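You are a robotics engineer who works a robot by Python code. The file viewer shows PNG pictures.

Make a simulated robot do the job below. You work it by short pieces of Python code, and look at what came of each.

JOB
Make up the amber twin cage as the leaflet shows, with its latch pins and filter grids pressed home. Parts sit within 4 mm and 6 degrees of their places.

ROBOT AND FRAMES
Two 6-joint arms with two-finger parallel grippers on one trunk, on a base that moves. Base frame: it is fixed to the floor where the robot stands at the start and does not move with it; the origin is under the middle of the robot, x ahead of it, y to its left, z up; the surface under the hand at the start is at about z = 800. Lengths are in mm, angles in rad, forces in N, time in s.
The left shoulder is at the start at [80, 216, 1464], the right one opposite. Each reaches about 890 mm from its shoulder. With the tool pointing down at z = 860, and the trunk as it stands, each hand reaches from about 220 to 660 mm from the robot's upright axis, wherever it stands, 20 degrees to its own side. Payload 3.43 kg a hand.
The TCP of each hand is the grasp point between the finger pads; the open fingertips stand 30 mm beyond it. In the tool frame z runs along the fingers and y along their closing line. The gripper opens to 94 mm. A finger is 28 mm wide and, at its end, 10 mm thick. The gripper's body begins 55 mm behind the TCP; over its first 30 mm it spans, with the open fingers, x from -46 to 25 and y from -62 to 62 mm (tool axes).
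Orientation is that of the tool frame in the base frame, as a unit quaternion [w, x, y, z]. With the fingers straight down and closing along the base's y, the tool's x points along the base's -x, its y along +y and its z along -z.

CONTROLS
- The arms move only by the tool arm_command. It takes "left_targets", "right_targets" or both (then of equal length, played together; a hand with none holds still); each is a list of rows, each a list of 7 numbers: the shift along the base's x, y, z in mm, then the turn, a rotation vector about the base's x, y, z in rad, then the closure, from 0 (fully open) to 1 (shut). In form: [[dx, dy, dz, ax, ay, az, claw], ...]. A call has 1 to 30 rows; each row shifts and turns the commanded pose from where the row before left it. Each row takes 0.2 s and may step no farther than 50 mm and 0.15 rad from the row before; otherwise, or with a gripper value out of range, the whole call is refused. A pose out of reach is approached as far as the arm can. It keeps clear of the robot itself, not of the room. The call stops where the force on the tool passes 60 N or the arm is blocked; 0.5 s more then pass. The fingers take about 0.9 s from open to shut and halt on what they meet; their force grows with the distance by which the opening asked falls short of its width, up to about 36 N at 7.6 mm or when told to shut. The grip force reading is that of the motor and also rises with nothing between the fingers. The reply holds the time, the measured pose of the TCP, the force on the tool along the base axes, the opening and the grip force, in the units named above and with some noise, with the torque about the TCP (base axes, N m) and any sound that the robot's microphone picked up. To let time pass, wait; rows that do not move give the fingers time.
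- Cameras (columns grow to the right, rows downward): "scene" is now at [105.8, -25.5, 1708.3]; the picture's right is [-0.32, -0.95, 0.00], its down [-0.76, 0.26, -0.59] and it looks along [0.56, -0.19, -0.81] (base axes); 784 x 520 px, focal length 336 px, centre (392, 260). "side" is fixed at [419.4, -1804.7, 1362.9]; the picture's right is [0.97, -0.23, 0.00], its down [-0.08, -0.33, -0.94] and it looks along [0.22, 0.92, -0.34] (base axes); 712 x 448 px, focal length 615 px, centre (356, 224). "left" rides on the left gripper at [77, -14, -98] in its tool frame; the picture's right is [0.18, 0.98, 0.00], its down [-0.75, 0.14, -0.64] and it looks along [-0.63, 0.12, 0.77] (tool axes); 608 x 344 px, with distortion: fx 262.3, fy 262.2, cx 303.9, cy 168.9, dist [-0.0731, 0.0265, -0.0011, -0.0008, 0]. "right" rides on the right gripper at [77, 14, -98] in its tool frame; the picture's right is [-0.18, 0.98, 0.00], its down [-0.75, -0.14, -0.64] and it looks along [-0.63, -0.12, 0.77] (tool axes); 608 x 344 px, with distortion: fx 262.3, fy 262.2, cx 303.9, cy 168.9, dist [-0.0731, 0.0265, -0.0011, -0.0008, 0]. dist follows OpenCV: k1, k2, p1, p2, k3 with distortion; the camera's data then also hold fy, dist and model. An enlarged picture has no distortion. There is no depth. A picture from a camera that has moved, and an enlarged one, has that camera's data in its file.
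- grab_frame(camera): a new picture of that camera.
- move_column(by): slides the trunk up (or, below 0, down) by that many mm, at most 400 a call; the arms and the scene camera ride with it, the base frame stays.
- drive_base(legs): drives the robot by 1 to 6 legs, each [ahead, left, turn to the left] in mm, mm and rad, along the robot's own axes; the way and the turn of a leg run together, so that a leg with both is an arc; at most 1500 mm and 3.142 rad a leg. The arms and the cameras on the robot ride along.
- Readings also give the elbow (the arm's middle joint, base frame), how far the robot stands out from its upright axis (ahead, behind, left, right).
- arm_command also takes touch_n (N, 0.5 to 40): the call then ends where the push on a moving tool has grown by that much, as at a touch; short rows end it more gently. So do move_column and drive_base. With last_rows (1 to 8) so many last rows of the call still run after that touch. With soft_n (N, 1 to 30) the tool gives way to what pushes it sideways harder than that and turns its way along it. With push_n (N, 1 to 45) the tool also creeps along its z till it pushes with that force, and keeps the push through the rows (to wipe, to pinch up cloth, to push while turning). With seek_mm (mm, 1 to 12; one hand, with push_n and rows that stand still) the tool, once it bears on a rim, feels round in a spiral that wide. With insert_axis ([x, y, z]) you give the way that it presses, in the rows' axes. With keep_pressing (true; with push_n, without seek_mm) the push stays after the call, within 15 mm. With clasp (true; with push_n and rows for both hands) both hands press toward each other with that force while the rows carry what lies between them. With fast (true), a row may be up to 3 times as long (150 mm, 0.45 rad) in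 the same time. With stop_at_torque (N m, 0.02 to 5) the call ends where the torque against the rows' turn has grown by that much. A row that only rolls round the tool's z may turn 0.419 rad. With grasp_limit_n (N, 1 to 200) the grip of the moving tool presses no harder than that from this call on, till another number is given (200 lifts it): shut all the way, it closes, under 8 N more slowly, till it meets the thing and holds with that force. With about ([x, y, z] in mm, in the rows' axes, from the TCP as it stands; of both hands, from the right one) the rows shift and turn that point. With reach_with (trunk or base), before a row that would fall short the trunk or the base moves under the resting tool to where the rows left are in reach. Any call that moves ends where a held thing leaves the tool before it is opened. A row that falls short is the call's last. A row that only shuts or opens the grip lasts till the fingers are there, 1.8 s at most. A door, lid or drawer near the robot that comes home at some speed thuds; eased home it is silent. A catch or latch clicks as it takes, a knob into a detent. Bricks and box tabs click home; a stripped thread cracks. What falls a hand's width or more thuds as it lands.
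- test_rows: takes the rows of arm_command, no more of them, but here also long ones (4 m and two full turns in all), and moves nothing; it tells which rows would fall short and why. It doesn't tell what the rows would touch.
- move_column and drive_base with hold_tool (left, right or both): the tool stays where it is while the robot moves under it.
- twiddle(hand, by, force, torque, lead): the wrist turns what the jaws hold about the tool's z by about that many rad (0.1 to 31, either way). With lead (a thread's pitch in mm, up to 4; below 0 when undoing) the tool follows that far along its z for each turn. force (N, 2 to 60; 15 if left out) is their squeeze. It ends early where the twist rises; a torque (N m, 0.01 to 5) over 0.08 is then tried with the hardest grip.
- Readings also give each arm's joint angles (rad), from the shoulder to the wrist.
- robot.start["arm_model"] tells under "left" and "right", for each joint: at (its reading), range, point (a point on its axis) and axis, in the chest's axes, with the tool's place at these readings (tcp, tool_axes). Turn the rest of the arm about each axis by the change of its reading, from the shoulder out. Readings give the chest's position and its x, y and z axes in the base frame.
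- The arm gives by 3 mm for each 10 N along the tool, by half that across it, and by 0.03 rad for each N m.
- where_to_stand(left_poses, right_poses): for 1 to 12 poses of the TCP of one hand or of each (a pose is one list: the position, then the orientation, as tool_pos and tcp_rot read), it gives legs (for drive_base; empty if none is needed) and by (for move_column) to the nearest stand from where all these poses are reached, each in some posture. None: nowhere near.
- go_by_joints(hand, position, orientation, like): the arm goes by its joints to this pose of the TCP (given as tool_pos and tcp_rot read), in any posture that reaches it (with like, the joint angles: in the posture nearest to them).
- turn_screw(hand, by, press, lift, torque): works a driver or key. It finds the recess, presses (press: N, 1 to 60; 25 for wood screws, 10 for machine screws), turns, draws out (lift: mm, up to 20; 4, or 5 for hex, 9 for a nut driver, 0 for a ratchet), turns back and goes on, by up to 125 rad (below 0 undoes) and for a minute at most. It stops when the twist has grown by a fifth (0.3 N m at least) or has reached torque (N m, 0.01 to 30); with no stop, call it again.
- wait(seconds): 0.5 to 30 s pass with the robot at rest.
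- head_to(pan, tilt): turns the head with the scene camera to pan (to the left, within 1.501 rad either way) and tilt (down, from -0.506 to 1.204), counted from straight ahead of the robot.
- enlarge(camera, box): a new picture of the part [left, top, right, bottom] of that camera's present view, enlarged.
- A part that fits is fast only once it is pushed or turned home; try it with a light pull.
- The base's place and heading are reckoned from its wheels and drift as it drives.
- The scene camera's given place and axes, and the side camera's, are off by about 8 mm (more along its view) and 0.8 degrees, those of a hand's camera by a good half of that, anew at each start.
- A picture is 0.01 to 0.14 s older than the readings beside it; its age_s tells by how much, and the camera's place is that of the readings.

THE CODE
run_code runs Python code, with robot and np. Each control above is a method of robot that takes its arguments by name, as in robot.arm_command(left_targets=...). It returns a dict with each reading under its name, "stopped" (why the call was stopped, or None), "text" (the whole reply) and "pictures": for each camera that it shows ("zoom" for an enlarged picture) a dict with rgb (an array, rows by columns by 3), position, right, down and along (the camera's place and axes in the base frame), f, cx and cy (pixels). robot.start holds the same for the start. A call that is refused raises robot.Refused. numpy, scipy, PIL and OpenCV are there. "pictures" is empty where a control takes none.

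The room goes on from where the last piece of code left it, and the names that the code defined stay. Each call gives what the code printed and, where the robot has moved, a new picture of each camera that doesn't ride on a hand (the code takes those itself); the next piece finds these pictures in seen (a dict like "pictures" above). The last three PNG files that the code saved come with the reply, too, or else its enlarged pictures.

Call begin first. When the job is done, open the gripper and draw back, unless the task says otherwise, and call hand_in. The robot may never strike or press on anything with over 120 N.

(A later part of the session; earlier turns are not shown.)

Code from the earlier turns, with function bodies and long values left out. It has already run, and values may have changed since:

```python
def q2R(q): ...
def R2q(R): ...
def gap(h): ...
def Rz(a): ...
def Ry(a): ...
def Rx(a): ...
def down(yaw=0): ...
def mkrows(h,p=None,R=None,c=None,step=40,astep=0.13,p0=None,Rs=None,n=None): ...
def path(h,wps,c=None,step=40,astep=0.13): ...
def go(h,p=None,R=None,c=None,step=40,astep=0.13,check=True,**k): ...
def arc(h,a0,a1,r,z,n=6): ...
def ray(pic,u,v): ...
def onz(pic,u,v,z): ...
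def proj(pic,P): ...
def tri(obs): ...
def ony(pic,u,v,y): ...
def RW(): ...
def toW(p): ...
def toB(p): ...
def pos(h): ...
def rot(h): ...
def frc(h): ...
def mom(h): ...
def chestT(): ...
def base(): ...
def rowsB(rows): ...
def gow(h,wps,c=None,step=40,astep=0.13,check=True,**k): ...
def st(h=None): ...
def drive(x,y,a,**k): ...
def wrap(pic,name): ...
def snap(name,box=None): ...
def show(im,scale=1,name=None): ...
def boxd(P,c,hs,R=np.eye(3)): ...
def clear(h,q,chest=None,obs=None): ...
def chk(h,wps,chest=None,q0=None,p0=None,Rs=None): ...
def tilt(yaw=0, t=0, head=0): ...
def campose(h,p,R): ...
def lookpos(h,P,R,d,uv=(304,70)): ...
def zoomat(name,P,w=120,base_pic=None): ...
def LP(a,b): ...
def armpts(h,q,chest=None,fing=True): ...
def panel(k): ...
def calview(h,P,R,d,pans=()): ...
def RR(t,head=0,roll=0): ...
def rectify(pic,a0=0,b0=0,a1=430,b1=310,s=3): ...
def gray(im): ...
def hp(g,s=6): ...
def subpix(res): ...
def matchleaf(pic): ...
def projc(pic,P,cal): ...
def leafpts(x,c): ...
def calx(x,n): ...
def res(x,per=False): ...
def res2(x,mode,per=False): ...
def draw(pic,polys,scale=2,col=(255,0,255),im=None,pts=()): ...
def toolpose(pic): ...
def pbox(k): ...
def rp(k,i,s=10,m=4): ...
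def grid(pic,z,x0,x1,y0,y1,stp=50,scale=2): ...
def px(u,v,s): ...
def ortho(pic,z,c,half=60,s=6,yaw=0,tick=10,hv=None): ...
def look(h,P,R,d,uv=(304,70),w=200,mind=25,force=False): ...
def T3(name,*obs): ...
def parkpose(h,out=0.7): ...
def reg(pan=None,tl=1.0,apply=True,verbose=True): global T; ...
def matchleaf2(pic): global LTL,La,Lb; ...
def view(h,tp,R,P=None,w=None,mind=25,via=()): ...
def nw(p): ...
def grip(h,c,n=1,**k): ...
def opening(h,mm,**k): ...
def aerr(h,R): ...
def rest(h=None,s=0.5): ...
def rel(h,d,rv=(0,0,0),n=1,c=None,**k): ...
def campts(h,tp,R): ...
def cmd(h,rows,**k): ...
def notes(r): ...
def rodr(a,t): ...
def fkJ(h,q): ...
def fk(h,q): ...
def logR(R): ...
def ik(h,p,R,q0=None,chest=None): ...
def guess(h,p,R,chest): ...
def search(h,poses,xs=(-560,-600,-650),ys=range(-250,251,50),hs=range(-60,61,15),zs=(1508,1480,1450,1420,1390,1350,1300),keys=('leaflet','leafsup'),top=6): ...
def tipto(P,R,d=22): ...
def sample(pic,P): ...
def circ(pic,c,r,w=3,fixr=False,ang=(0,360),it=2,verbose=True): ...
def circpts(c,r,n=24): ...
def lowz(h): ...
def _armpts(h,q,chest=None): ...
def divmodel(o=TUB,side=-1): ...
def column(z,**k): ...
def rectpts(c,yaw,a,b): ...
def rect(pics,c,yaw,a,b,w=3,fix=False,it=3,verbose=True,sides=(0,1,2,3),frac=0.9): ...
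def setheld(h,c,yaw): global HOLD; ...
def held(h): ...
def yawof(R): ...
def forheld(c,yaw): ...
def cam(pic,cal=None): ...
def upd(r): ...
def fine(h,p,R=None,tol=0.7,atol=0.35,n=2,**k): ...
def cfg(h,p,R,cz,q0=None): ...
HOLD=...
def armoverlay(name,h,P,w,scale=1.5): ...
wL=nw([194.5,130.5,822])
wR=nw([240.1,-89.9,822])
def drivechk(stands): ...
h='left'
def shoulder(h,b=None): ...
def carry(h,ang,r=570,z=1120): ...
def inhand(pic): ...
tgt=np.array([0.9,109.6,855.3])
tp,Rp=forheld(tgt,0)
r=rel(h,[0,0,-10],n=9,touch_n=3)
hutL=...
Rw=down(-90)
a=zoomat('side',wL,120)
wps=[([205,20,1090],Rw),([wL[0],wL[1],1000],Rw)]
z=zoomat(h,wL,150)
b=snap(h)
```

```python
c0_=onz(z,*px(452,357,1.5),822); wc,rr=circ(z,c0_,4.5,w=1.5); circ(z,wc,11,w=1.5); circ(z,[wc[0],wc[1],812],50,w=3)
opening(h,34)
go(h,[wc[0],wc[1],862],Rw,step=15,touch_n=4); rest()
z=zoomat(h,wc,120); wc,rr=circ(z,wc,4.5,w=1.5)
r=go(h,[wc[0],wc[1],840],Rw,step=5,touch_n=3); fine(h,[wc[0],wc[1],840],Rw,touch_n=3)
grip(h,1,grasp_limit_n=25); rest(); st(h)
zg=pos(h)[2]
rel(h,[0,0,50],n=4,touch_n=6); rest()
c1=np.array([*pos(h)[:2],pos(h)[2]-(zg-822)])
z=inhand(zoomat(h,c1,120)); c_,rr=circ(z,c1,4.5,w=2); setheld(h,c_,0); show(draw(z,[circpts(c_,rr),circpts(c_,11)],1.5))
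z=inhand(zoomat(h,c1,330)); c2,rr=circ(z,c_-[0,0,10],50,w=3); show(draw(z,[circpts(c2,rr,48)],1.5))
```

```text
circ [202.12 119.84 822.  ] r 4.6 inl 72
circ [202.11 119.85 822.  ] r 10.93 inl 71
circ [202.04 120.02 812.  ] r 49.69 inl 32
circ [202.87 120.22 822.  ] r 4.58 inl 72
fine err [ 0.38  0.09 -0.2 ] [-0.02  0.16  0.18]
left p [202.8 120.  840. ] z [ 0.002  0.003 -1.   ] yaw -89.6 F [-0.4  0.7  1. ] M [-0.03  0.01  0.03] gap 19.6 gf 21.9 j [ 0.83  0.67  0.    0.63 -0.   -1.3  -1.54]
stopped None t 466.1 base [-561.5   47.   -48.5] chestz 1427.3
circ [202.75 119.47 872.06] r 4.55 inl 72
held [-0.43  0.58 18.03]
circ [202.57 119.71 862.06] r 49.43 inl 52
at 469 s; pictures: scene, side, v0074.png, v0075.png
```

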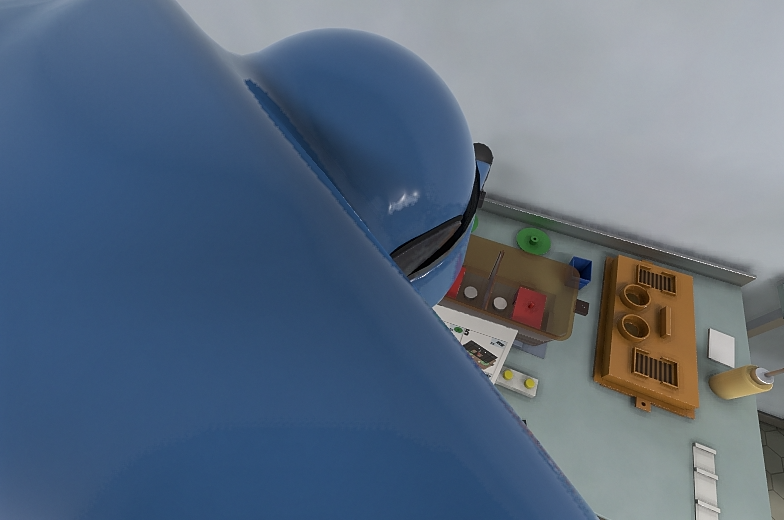

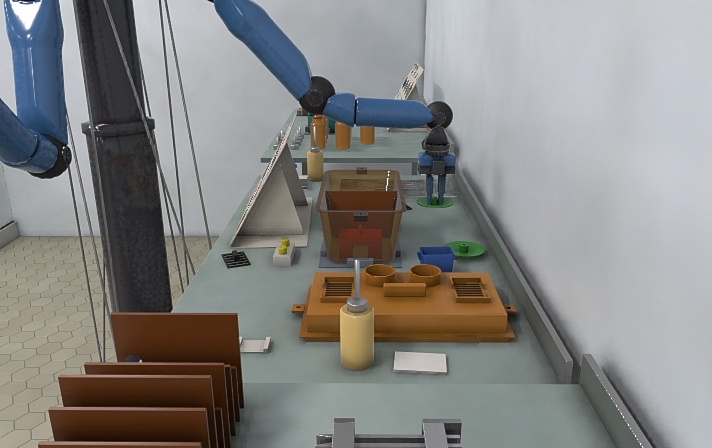

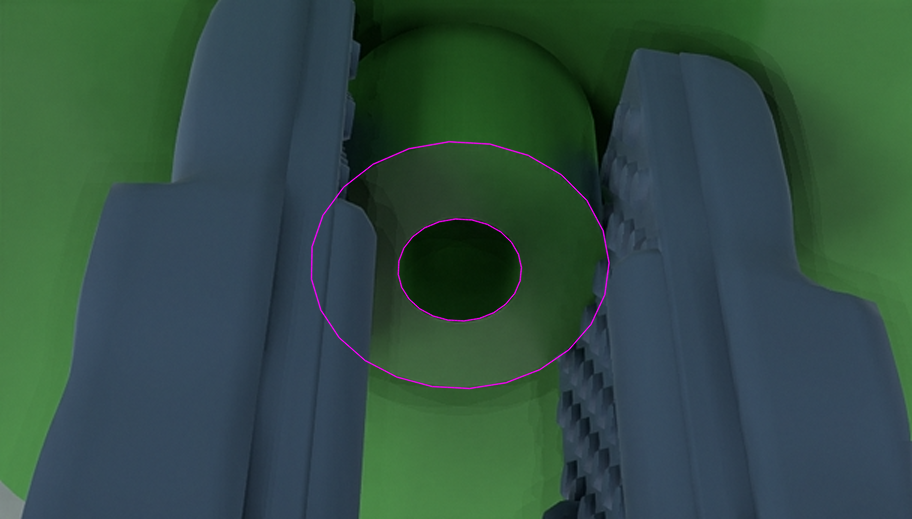

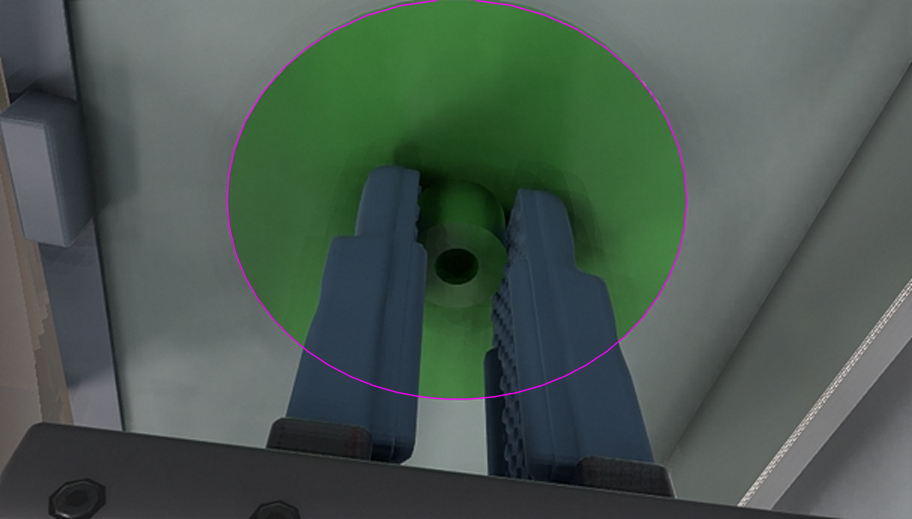

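```python
column(1508)
wps=[([wc[0]+10,wc[1],1060],Rw),(carry(h,-25),down(-70))]
print(chk(h,wps)); gow(h,wps,step=30)
print(drivechk([[-561,47,0],[-585,80,0]]))
drive(-585,80,0); reg(); st(h)
for zz in [1000,960,930,892]: print(zz,cfg(h,[0,110,zz],down(0),1508))
```

```text
(0.0, {'tub': 49}, array([ 0.41,  0.69,  0.  ,  1.23, -0.  , -1.92, -0.78]))
{}
drove [-588.5   79.8    0.9] None
reg n 277 shift [-0.95  0.76  0.2 ] rms 0.12
left p [  11.3  537.1 1120.8] z [ 0.  0. -1.] yaw -20.7 F [-0.3 -0.3 -0.3] M [-0.01 -0.01  0.05] gap 19.6 gf 21.8 j [ 0.41  0.69  0.    1.23  0.   -1.92 -0.79]
stopped None t 479.8 base [-587.4   79.8    0.5] chestz 1506.3
1000 (0.0, array([-0.36,  0.56,  0.  ,  1.08,  0.  , -1.64,  0.35]), {'tub': 26})
960 (0.0, array([-0.36,  0.58,  0.  ,  0.92,  0.  , -1.5 ,  0.35]), {'leaflet': 59, 'tub': -14})
930 (0.0, array([-0.36,  0.61,  0.  ,  0.77,  0.  , -1.38,  0.35]), {'leaflet': 55, 'tub': -44})
892 (0.0, array([-0.36,  0.73,  0.  ,  0.41,  0.  , -1.14,  0.35]), {'tub': -82})
at 480 s; pictures: scene, side, 853_zoom.png
```

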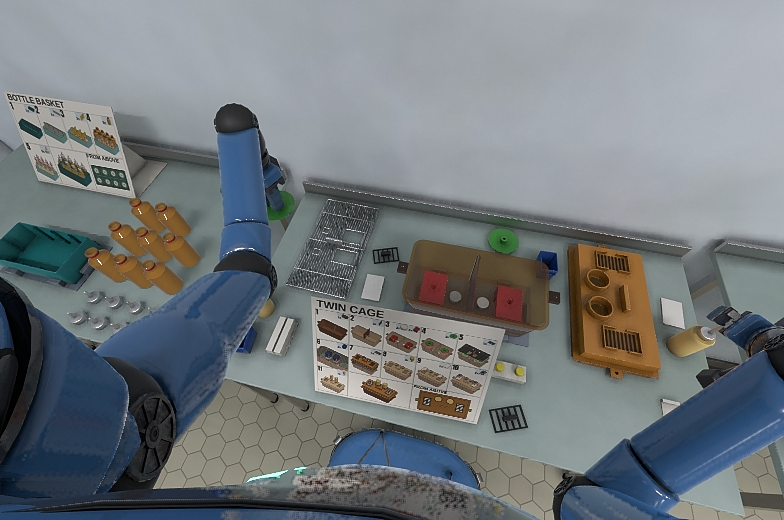

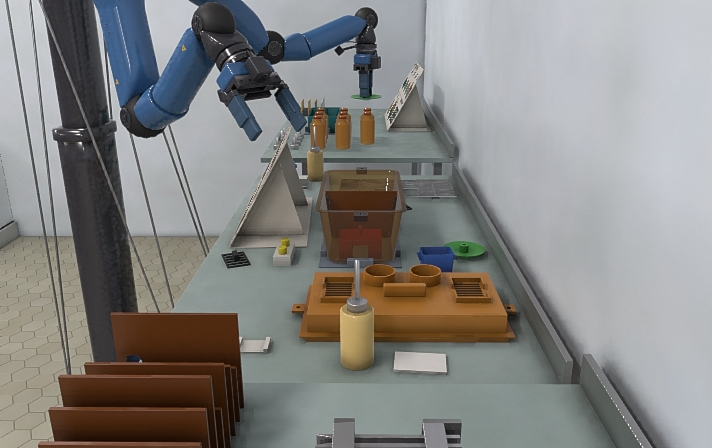

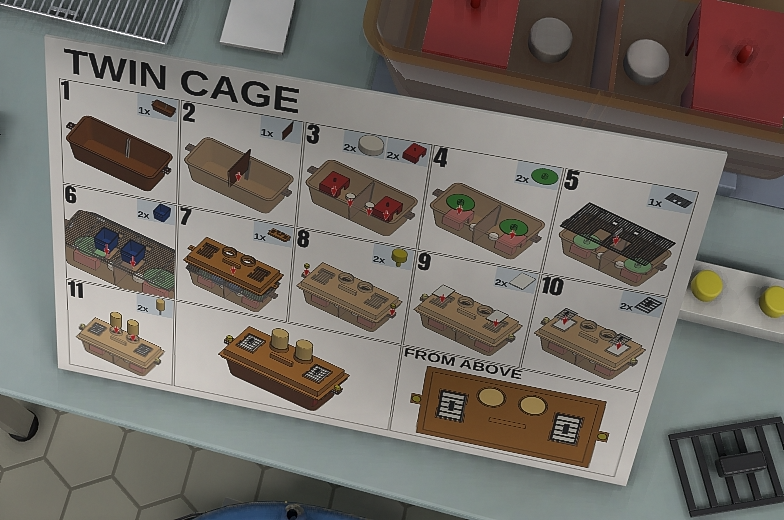

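```python
c1,R1=held(h); z=inhand(zoomat(h,c1,120)); c_,rr=circ(z,c1,4.5,w=2); setheld(h,c_,yawof(R1))
Rp=down(0)
wps=[([20,330,1080],Rp),([-5,200,1015],Rp)]
print(chk(h,wps)); gow(h,wps,step=30); rest()
z=zoomat(h,hutL,300); hc,y_,_,_=rect(z,hutL,0,50,35,w=3,fix=True); show(draw(z,[rectpts(hc,y_,50,35),[hc,hc+[0,0,22]]],2))
gow(h,[([0,110,1000],Rp),([0,109,960],Rp)],step=25,touch_n=4); rest()
z=zoomat(h,hutL,330); rect(z,hc,y_,50,35,w=2,fix=True); show(draw(z,[rectpts(hc,y_,50,35),[hc,hc+[0,0,22]]],2)); st(h)
```

```text
circ [  12.17  537.25 1102.8 ] r 4.59 inl 72
held [-0.77  0.44 18.03]
(0.0, {'tub': 41}, array([-0.21,  0.46,  0.  ,  1.29, -0.  , -1.75,  0.2 ]))
rect [  0.48 106.92 855.3 ] yaw -0.13 size 100 70 inl 52 of 67
rect [  0.64 107.95 855.3 ] yaw -1.26 size 100 70 inl 47 of 78
left p [ -0.5 110.5 960.4] z [ 0.002 -0.002 -1.   ] yaw 0.2 F [-0.3  0.  -0.1] M [-0.05 -0.01  0.01] gap 19.5 gf 22.1 j [-0.37  0.56  0.    0.95 -0.   -1.51  0.36]
stopped None t 490.2 base [-587.4   79.8    0.5] chestz 1506.0
at 490 s; pictures: scene, side, v0076.png, v0077.png
```

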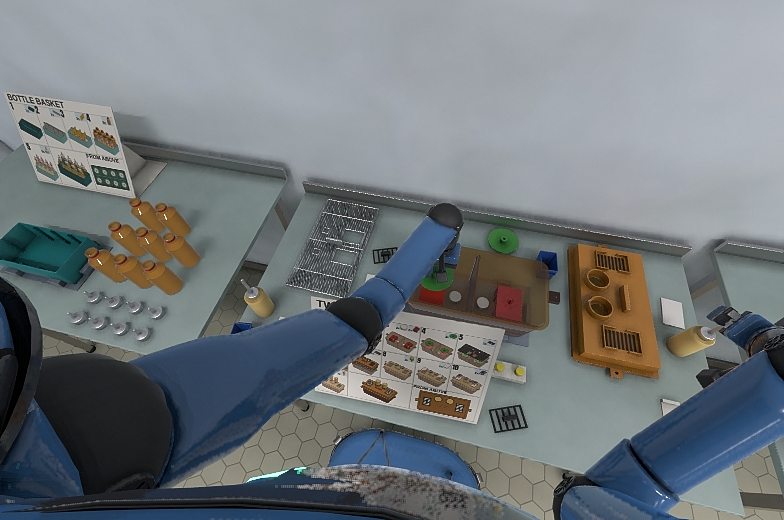

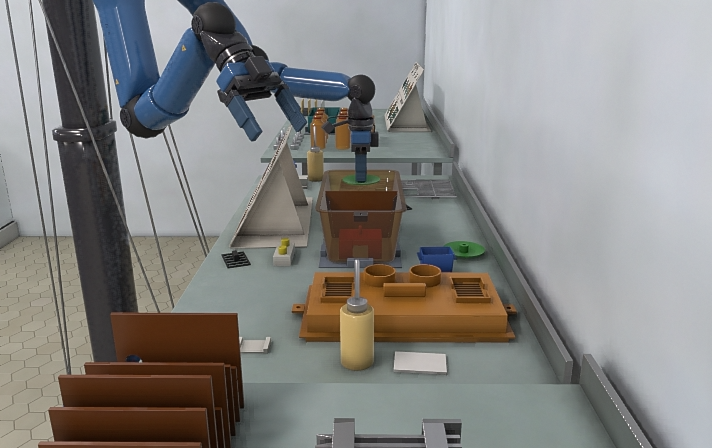

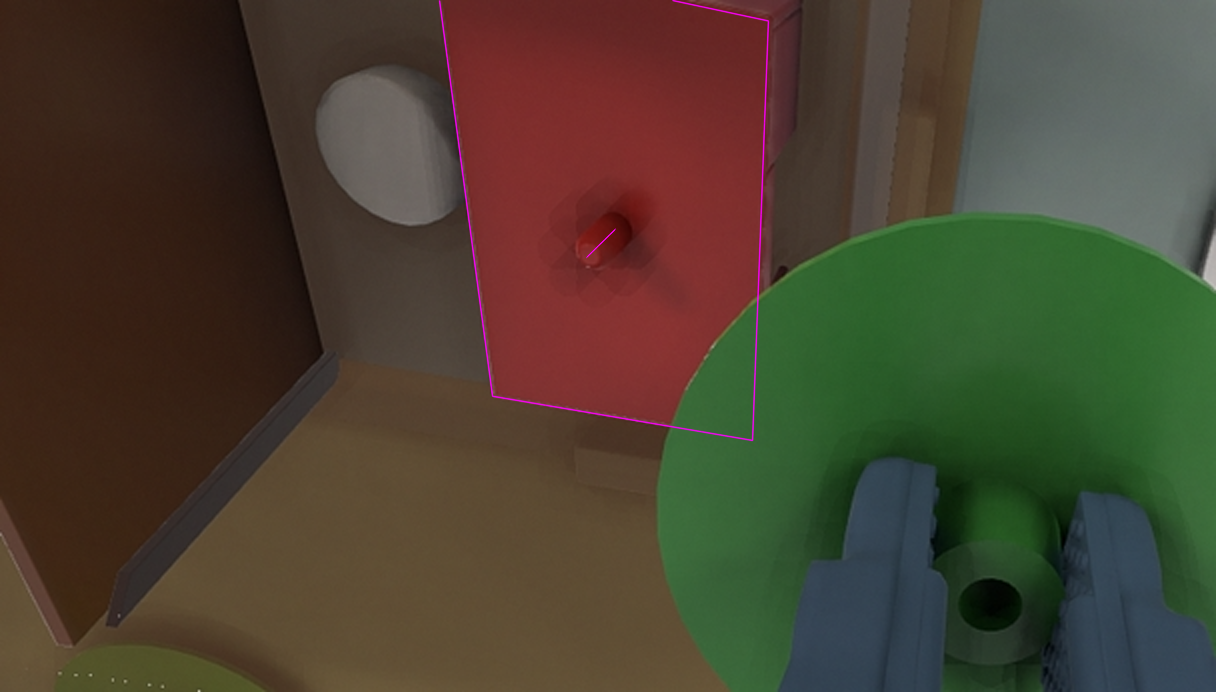

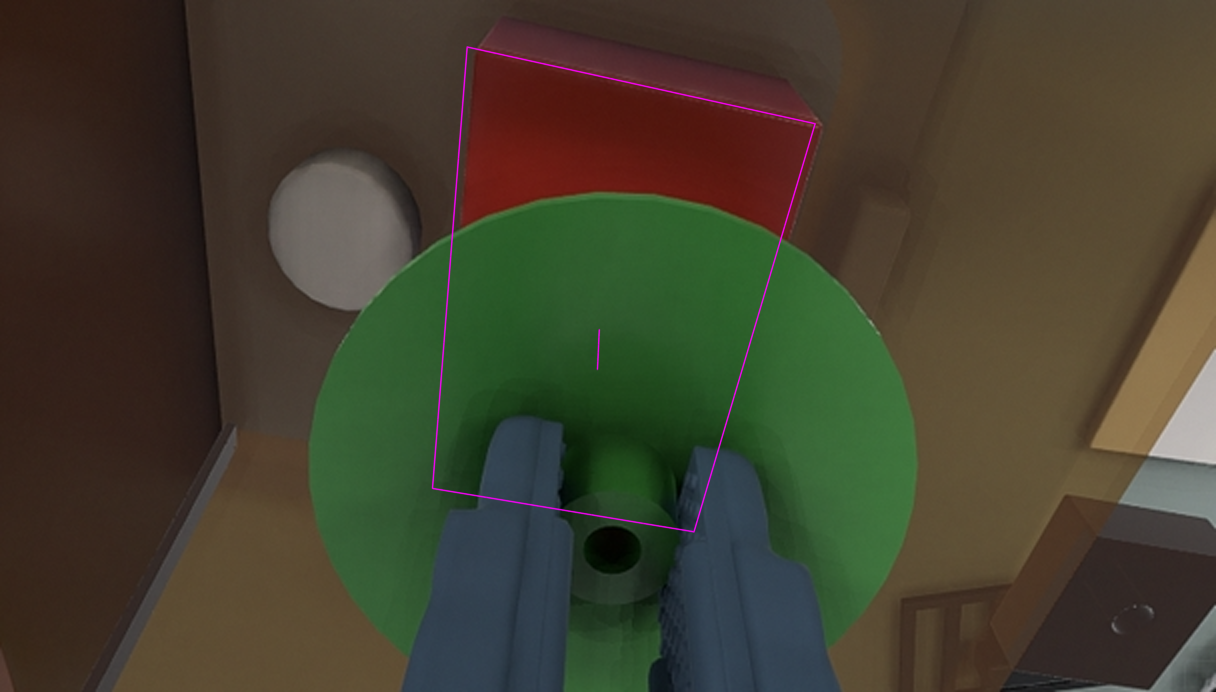

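```python
tgt=np.array([0.7,108.5,877.3]); tp=tgt-Rp@HOLD['t']; print(tp)
go(h,tp+[0,0,32],Rp,step=12,touch_n=4); fine(h,tp+[0,0,28],Rp,touch_n=4); rest()
r=rel(h,[0,0,-31],n=25,touch_n=3); rest(); st(h); print(held(h)[0])
show(snap(h),1.5)
```

```text
[ -0.06744284 108.0555582  895.32684117]
fine err [-0.6   0.24 -0.12] [ 0.11  0.01 -0.22]
  >> stopped in row 24 (left hand): the force on the tool changed by as much as was asked; 
left p [  0.  107.4 896.9] z [-0.006  0.003 -1.   ] yaw 0.2 F [0.5 0.1 1.4] M [-0.03 -0.05  0.  ] gap 19.5 gf 21.7 j [-0.38  0.69  0.    0.51 -0.   -1.21  0.37]
stopped None t 498.8 base [-587.4   79.8    0.5] chestz 1506.0
[  0.65640574 107.90186403 878.86299443]
at 499 s; pictures: scene, side, v0078.png
```

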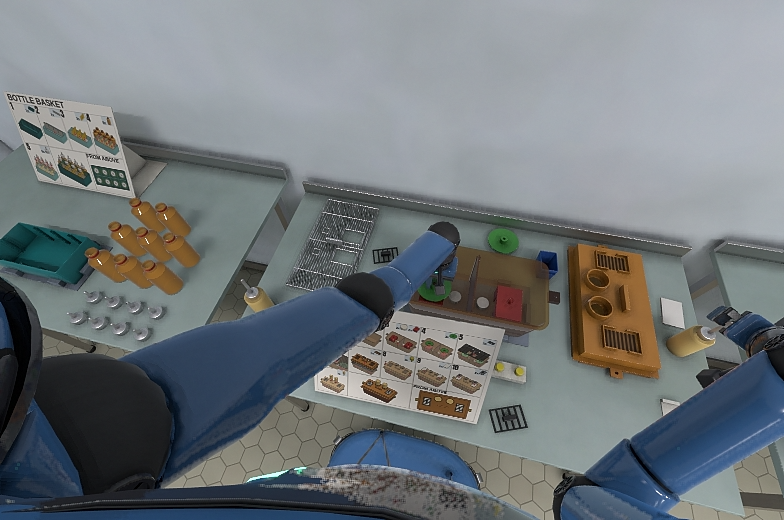

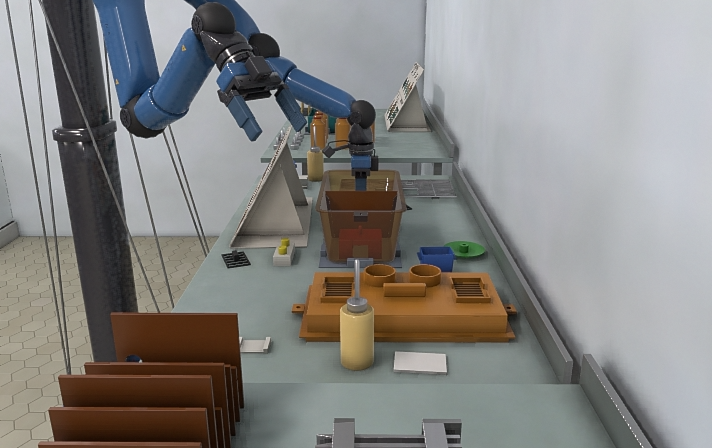

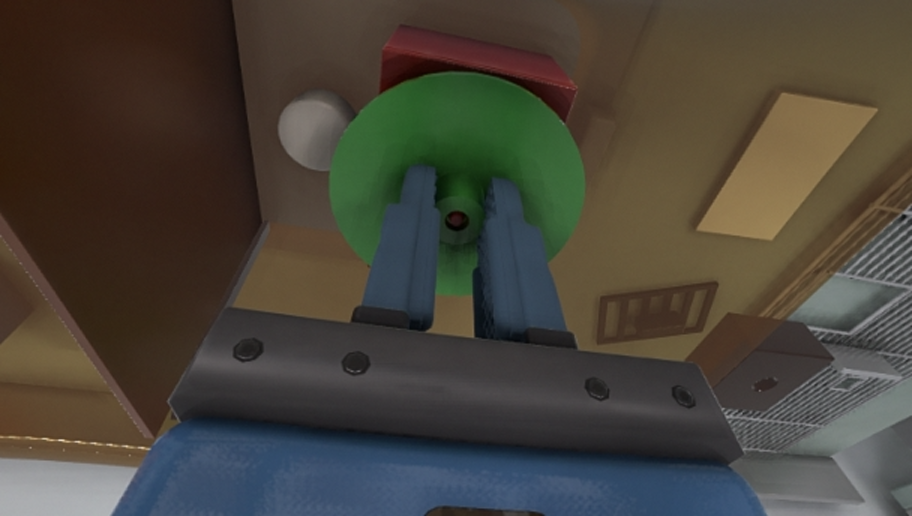

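```python
opening(h,34); rel(h,[0,0,40],n=3); go(h,[-5,110,1000],Rp); rest()
z=zoomat(h,tgt,300); circ(z,tgt,11,w=2.5); circ(z,tgt-[0,0,10],49.6,w=3); show(draw(z,[rectpts([0.7,109.8,855.3],0,50,35)],2))
z2=zoomat(h,[0,203,938],102); circ(z2,[0,203,938],3.5,w=2.5)
wps=[([10,130,1080],Rp),([0,330,1130],tilt(0,15)),parkpose('left')]
print(chk(h,wps)); gow(h,wps); opening(h,94)
print(drivechk([[-587,-140,0],[-575,-140,45],[-557,-140,45]]))
```

```text
circ [  1.08 109.14 877.3 ] r 11.08 inl 71
circ [  0.89 109.04 867.3 ] r 50.38 inl 69
circ [  1.21 202.89 938.  ] r 3.45 inl 64
(0.0, {'tub': 53}, array([ 0.7 ,  0.05,  0.  ,  2.25,  0.  , -1.55, -0.  ]))
{}
at 507 s; pictures: scene, side, v0079.png
```

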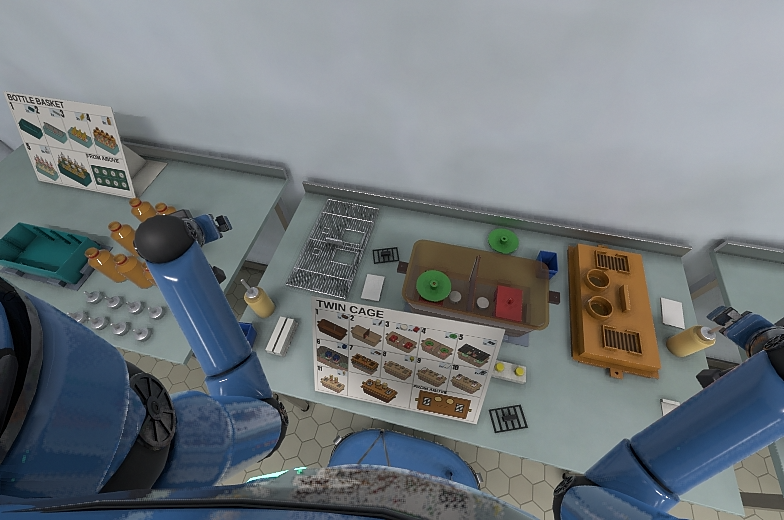

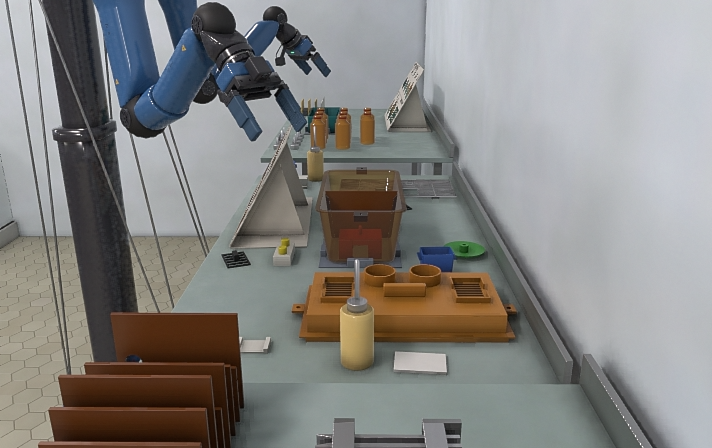

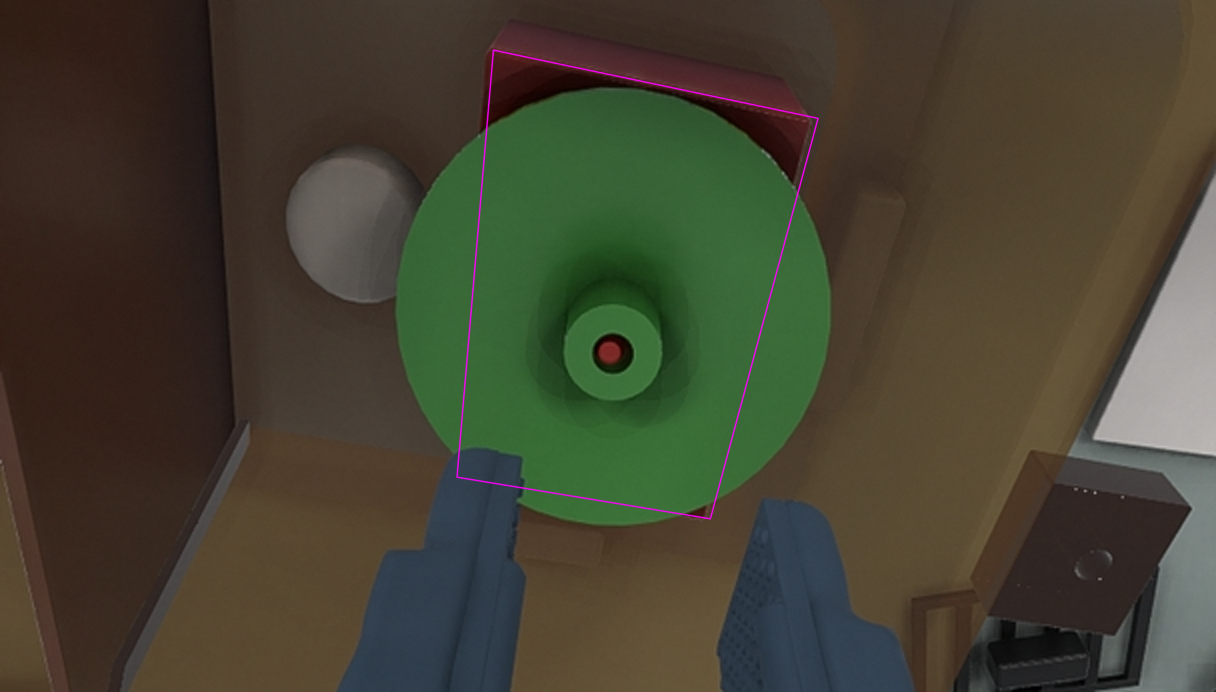

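```python
drive(-585,-140,0); drive(-560,-140,45); reg(); h='right'; st(h)
Rw=down(90)
for zz,cz in [(1100,1508),(915,1323),(840,1323),(840,1340),(840,1305)]: print(zz,cz,cfg(h,[wR[0],wR[1],zz],Rw,cz))
print(cfg(h,[0,-110,1000],down(0),1508),cfg(h,[0,-110,895],down(0),1508))
```

```text
drove [-580.6 -138.1    0. ] None
drove [-561.3 -139.8   45.6] None
reg n 216 shift [-5.22  4.54  1.1 ] rms 0.13
right p [ 100.8 -202.9 1183.6] z [ 0.679  0.054 -0.732] yaw 4.4 F [-0.4  0.1 -0.4] M [-0.03  0.01  0.02] gap 93.9 gf 0.0 j [ 0.7   0.06  0.    2.26  0.   -1.57  0.  ]
stopped None t 515.2 base [-561.8 -138.6   44.5] chestz 1506.5
1100 1508 (0.0, array([ 0.53,  0.88,  0.  ,  0.81, -0.  , -1.69, -1.33]), {})
915 1323 (0.0, array([ 0.53,  0.88,  0.  ,  0.81, -0.  , -1.69, -1.33]), {'rail': 38})
840 1323 (0.0, array([ 0.53,  0.97,  0.  ,  0.39, -0.  , -1.36, -1.33]), {'table': 8, 'rail': 9})
840 1340 (25.8, array([ 0.53,  1.01,  0.  ,  0.25,  0.  , -1.25, -1.33]), {'table': 9, 'rail': 12})
840 1305 (0.0, array([ 0.53,  0.92,  0.  ,  0.55, -0.  , -1.47, -1.33]), {'table': 8, 'rail': 9})
(0.0, array([ 0.43,  0.07,  0.  ,  1.8 , -0.  , -1.86,  0.34]), {'tub': 26}) (0.0, array([ 0.43,  0.06,  0.  ,  1.47,  0.  , -1.53,  0.34]), {'tub': -79})
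at 515 s; pictures: scene, side, 894_zoom.png
```

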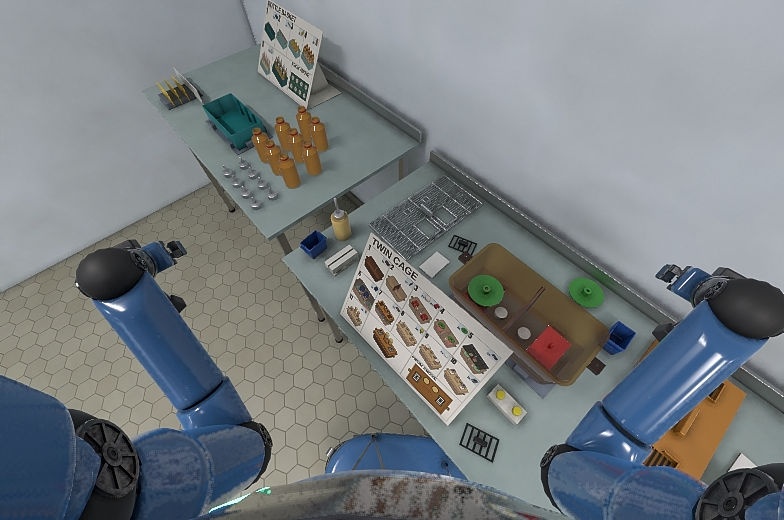

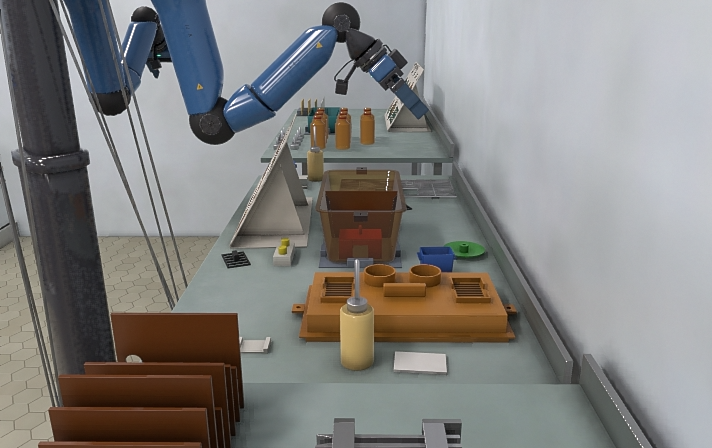

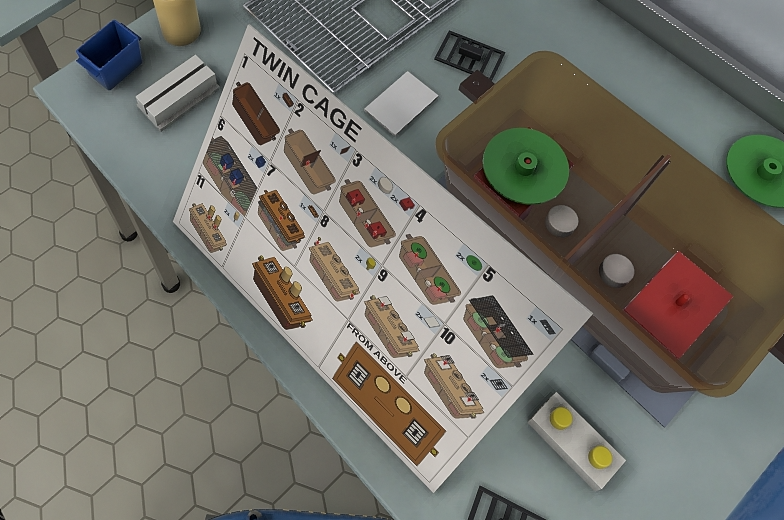

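```python
opening(h,34)
wps=[([190,-150,1150],tilt(50,18,10)),([wR[0],wR[1],1115],Rw)]
print(chk(h,wps)); gow(h,wps); r=column(1300,touch_n=8); assert not r['stopped']; rest(); st(h)
z=zoomat(h,wR,150); wc,rr=circ(z,wR,11,w=4); wc,rr=circ(z,wc,4.5,w=1.5); show(draw(z,[circpts(wc,4.5),circpts(wc,11)],1.5))
assert abs(rr-4.55)<0.3
go(h,[wc[0],wc[1],862],Rw,step=15,touch_n=4); rest()
z=zoomat(h,wc,120); wc,rr=circ(z,wc,4.5,w=1.5)
r=go(h,[wc[0],wc[1],840],Rw,step=5,touch_n=3); fine(h,[wc[0],wc[1],840],Rw,touch_n=3)
grip(h,1,grasp_limit_n=25); rest(); st(h)
zg=pos(h)[2]
rel(h,[0,0,50],n=4,touch_n=6); column(1508); rest()
c1=np.array([*pos(h)[:2],pos(h)[2]-(zg-822)])
z=inhand(zoomat(h,c1,120)); c_,rr=circ(z,c1,4.5,w=2); setheld(h,c_,0); show(draw(z,[circpts(c_,rr),circpts(c_,11)],1.5))
z=inhand(zoomat(h,c1,330)); c2,rr=circ(z,c_-[0,0,10],50,w=3)
```

```text
(0.0, {}, array([ 0.53,  0.88,  0.  ,  0.85,  0.  , -1.73, -1.33]))
right p [250.6 -86.3 907.7] z [-0.001 -0.002 -1.   ] yaw 90.0 F [ 0.4 -0.3  0.1] M [-0.02  0.02 -0.04] gap 33.8 gf 0.0 j [ 0.53  0.88  0.    0.85 -0.   -1.73 -1.32]
stopped None t 535.3 base [-561.8 -138.6   44.5] chestz 1300.2
circ [248.02 -87.77 822.  ] r 10.99 inl 69
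circ [248.02 -87.76 822.  ] r 4.59 inl 72
circ [247.8  -86.36 822.  ] r 4.62 inl 72
fine err [ 1.29 -0.36 -0.3 ] [ 0.09 -0.07  0.01]
right p [246.2 -86.1 839.5] z [ 0.  0. -1.] yaw 90.0 F [-0.3  0.3  0.6] M [ 0.03  0.02 -0.02] gap 21.3 gf 19.6 j [ 0.53  0.88  0.    0.64  0.   -1.52 -1.32]
stopped None t 542.8 base [-561.8 -138.6   44.5] chestz 1300.3
circ [ 246.73  -87.09 1079.77] r 4.58 inl 72
held [ 1.44  0.89 17.51]
circ [ 246.96  -87.24 1069.77] r 49.57 inl 48
at 549 s; pictures: scene, side, v0080.png, v0081.png
```

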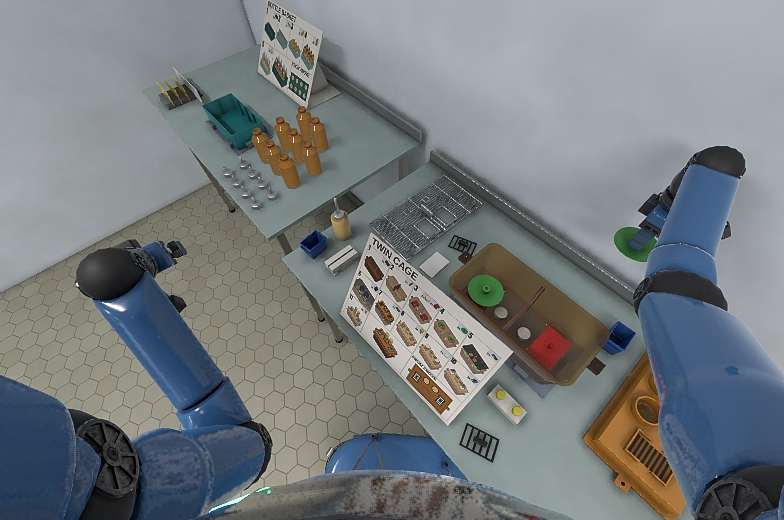

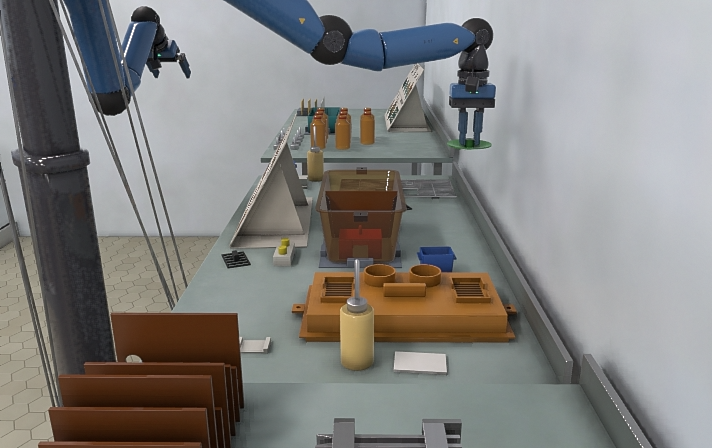

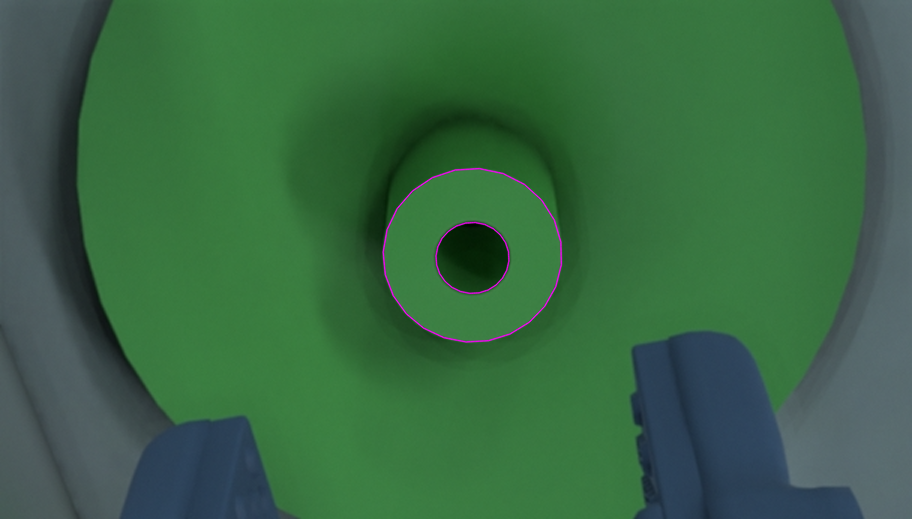

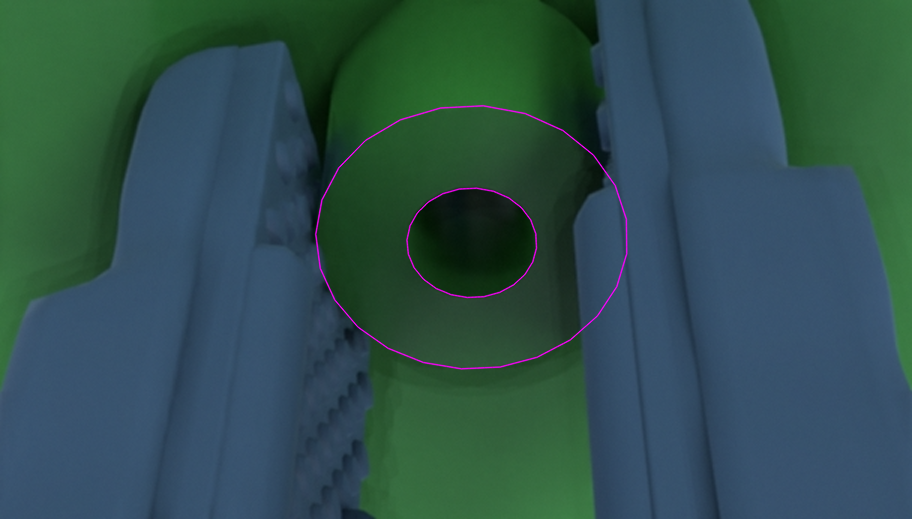

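```python
Rp=down(0); hutR=np.array([-0.8,-109.4,855.3])
wps=[([130,-170,1070],down(40)),([0,-200,1015],Rp)]
print(chk(h,wps)); gow(h,wps,step=30); rest()
z=zoomat(h,hutR,300); hc,y_,_,_=rect(z,hutR,0,50,35,w=3,fix=True); show(draw(z,[rectpts(hc,y_,50,35),[hc,hc+[0,0,22]]],1.5))
wps=[([0,-110,1000],Rp),([0,-109,960],Rp)]; print(chk(h,wps+[([0,-109,895],Rp)]))
gow(h,wps,step=25,touch_n=4); rest()
z=zoomat(h,hutR,330); show(draw(z,[rectpts(hc,y_,50,35),[hc,hc+[0,0,22]]],2)); st(h)
z2=zoomat(h,[0,-203,938],102); circ(z2,[0,-203,938],3.5,w=2.5); circ(z,[0,-40.3,823],17.9)
```

```text
(0.0, {'tub': 41}, array([ 0.67,  0.02,  0.  ,  1.91, -0.  , -1.93,  0.1 ]))
rect [   0.01 -108.53  855.3 ] yaw 0.18 size 100 70 inl 46 of 55
(0.0, {'tub': -79}, array([ 0.43,  0.06,  0.  ,  1.47,  0.  , -1.54,  0.35]))
right p [   0.9 -109.3  960.1] z [ 0.  0. -1.] yaw -0.3 F [ 0.3 -0.3 -0.2] M [ 0.   -0.05 -0.03] gap 21.3 gf 20.0 j [ 0.43  0.06  0.    1.69  0.   -1.74  0.35]
stopped None t 558.5 base [-561.8 -138.6   44.5] chestz 1507.6
circ [   1.34 -202.87  938.  ] r 3.47 inl 53
circ [ -0.31 -41.   823.  ] r 17.77 inl 54
at 559 s; pictures: scene, side, v0082.png, v0083.png
```

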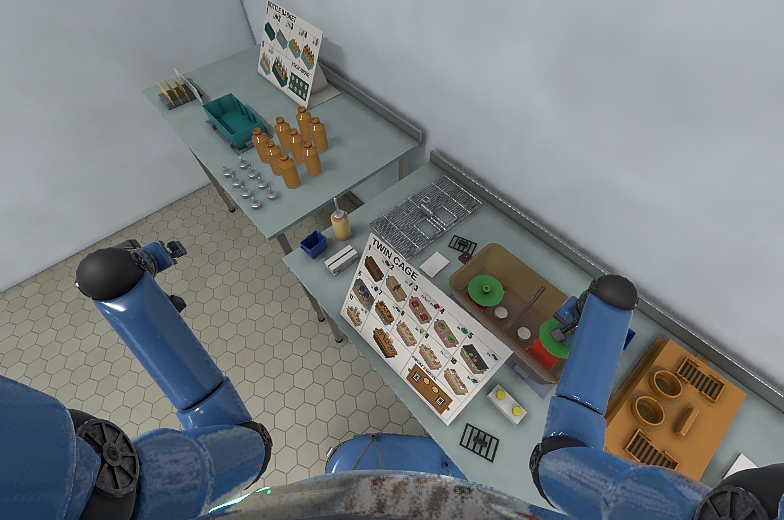

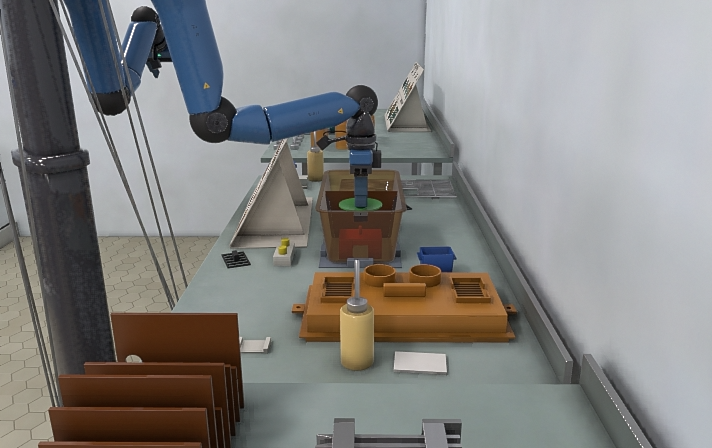

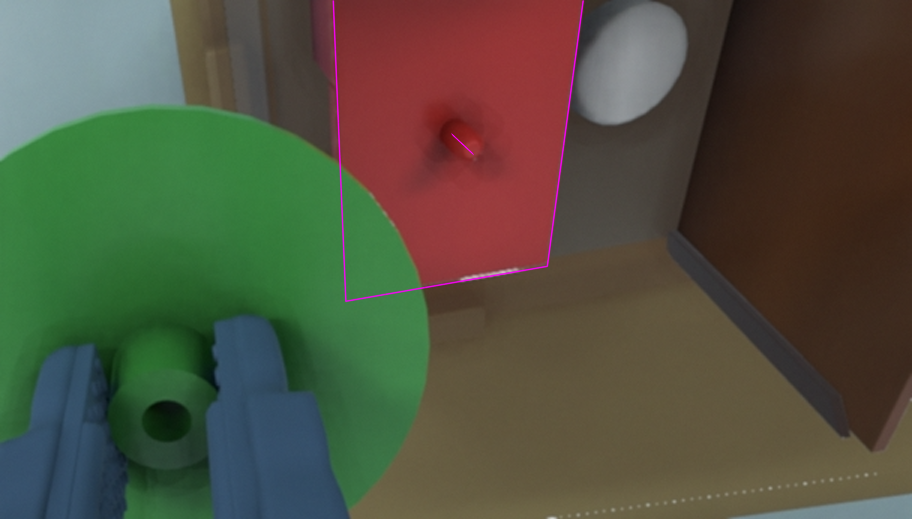

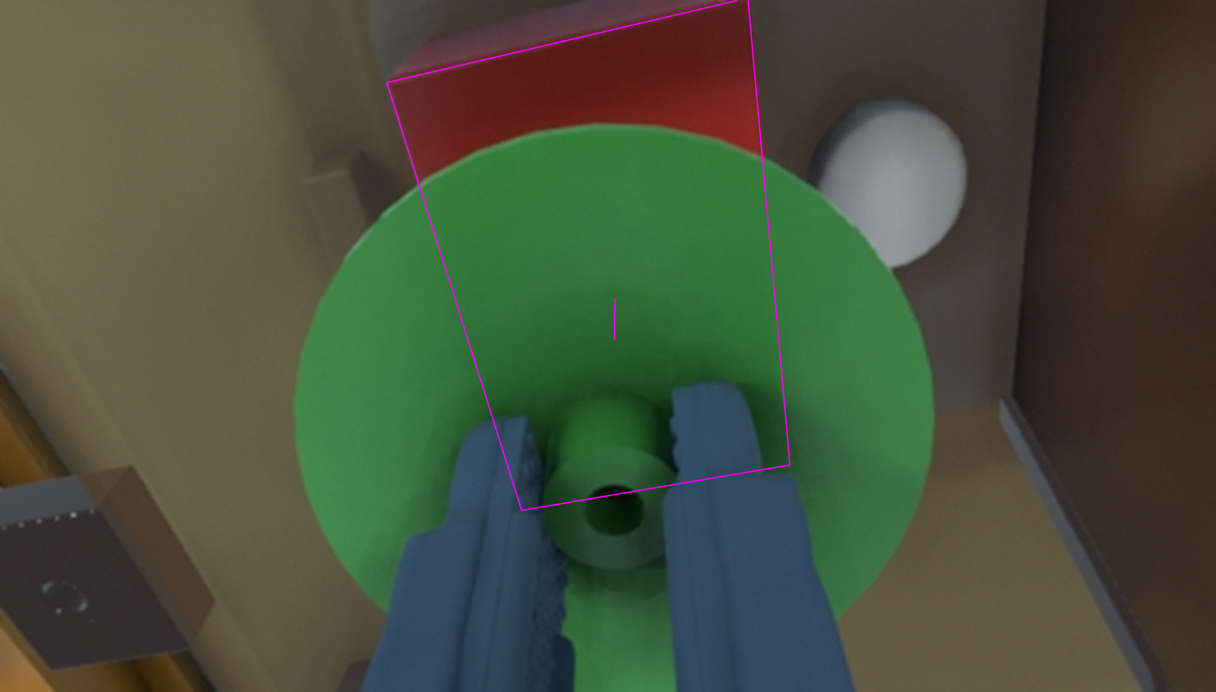

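```python
tgt=np.array([0.2,-109.1,877.3]); tp=tgt-Rp@HOLD['t']; print(tp)
go(h,tp+[0,0,32],Rp,step=12,touch_n=4); fine(h,tp+[0,0,28],Rp,touch_n=4); rest()
r=rel(h,[0,0,-31],n=25,touch_n=3); rest(); st(h); print(held(h)[0])
show(snap(h),1.5)
```

```text
[   1.63533084 -109.98971856  894.80999064]
fine err [ 0.04 -0.6   0.02] [ 0.    0.   -0.27]
  >> stopped in row 24 (right hand): the force on the tool changed by as much as was asked; 
right p [   1.2 -110.4  897.9] z [ 0.  0. -1.] yaw 0.2 F [-1.1  0.   1.7] M [-0.03 -0.02  0.01] gap 21.3 gf 20.1 j [ 0.43  0.06  0.    1.48  0.   -1.54  0.34]
stopped None t 567.2 base [-561.8 -138.6   44.5] chestz 1507.6
[  -0.1879555  -109.5413438   880.43459807]
at 567 s; pictures: scene, side, v0084.png
```

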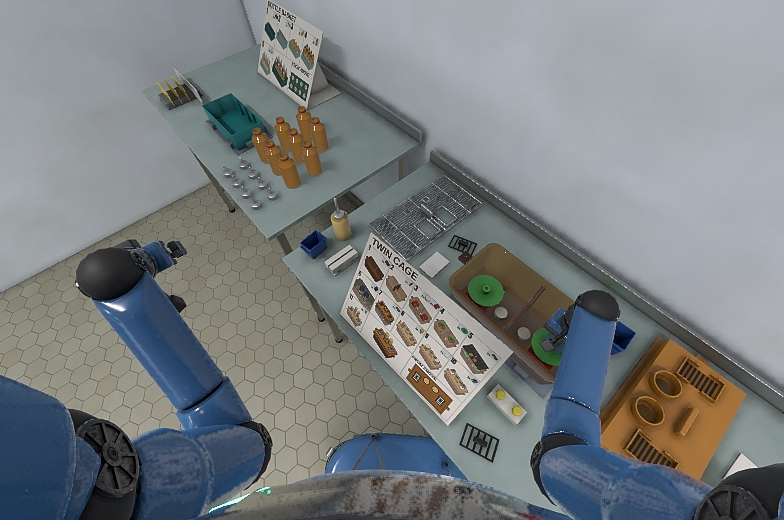

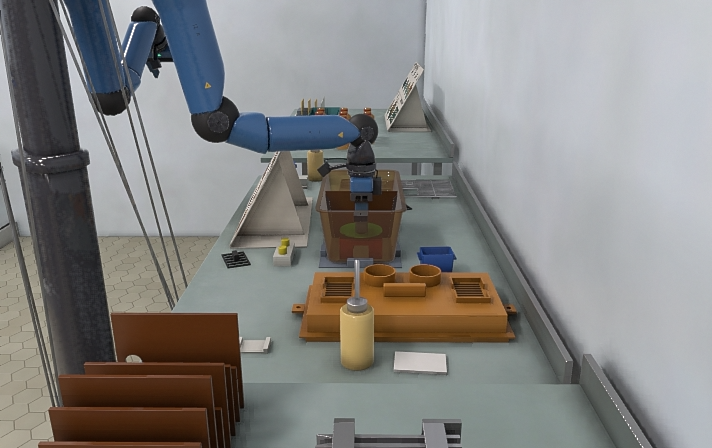

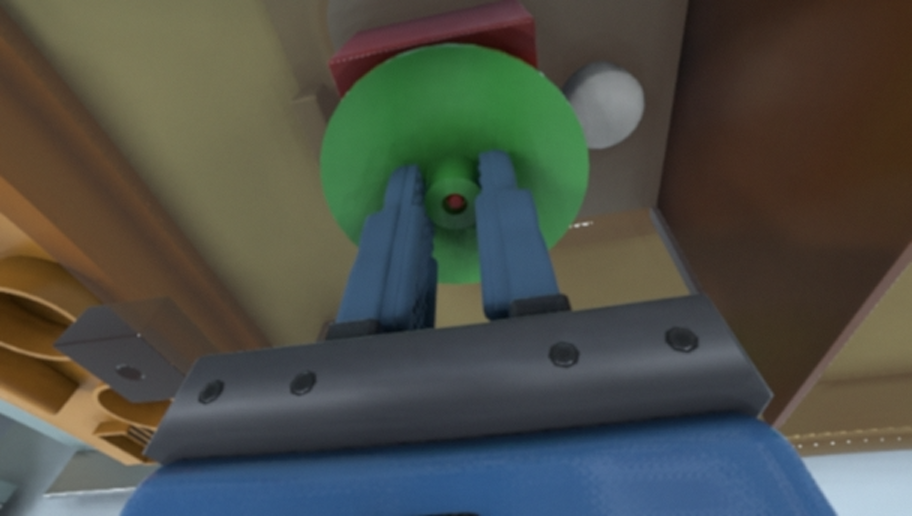

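```python
rel(h,[0,0,0.8]); rel(h,[2.0,-1.2,0],n=3); rel(h,[-0.5,0.3,0]); r=rel(h,[0,0,-3],n=4,touch_n=3); rest(); st(h)
opening(h,34); rel(h,[0,0,40],n=3); go(h,[-5,-110,1000],Rp); rest()
z=zoomat(h,tgt,300); circ(z,tgt,11,w=2.5); circ(z,tgt-[0,0,10],49.6,w=3); show(draw(z,[rectpts([1.2,-109.8,855.3],0,50,35)],2))
z2=zoomat(h,[0,-203,938],102); circ(z2,[0,-203,938],3.5,w=2.5)
a=zoomat('side',[0,-100,860],120); show(a,1.5)
```

```text
>> stopped in row 4 (right hand): the force on the tool changed by as much as was asked; 
right p [   3.2 -112.1  897.6] z [ 0.  0. -1.] yaw 0.2 F [-0.3 -1.   0.8] M [-0.   -0.03  0.  ] gap 21.3 gf 19.8 j [ 0.44  0.07  0.    1.48  0.   -1.54  0.34]
stopped None t 570.5 base [-561.8 -138.6   44.5] chestz 1507.6
circ [  -1.31 -107.73  877.3 ] r 9.96 inl 38
circ [   3.07 -111.42  867.3 ] r 50.5 inl 67
circ [   1.56 -202.8   938.  ] r 3.5 inl 70
at 573 s; pictures: scene, side, v0085.png, v0086.png
```

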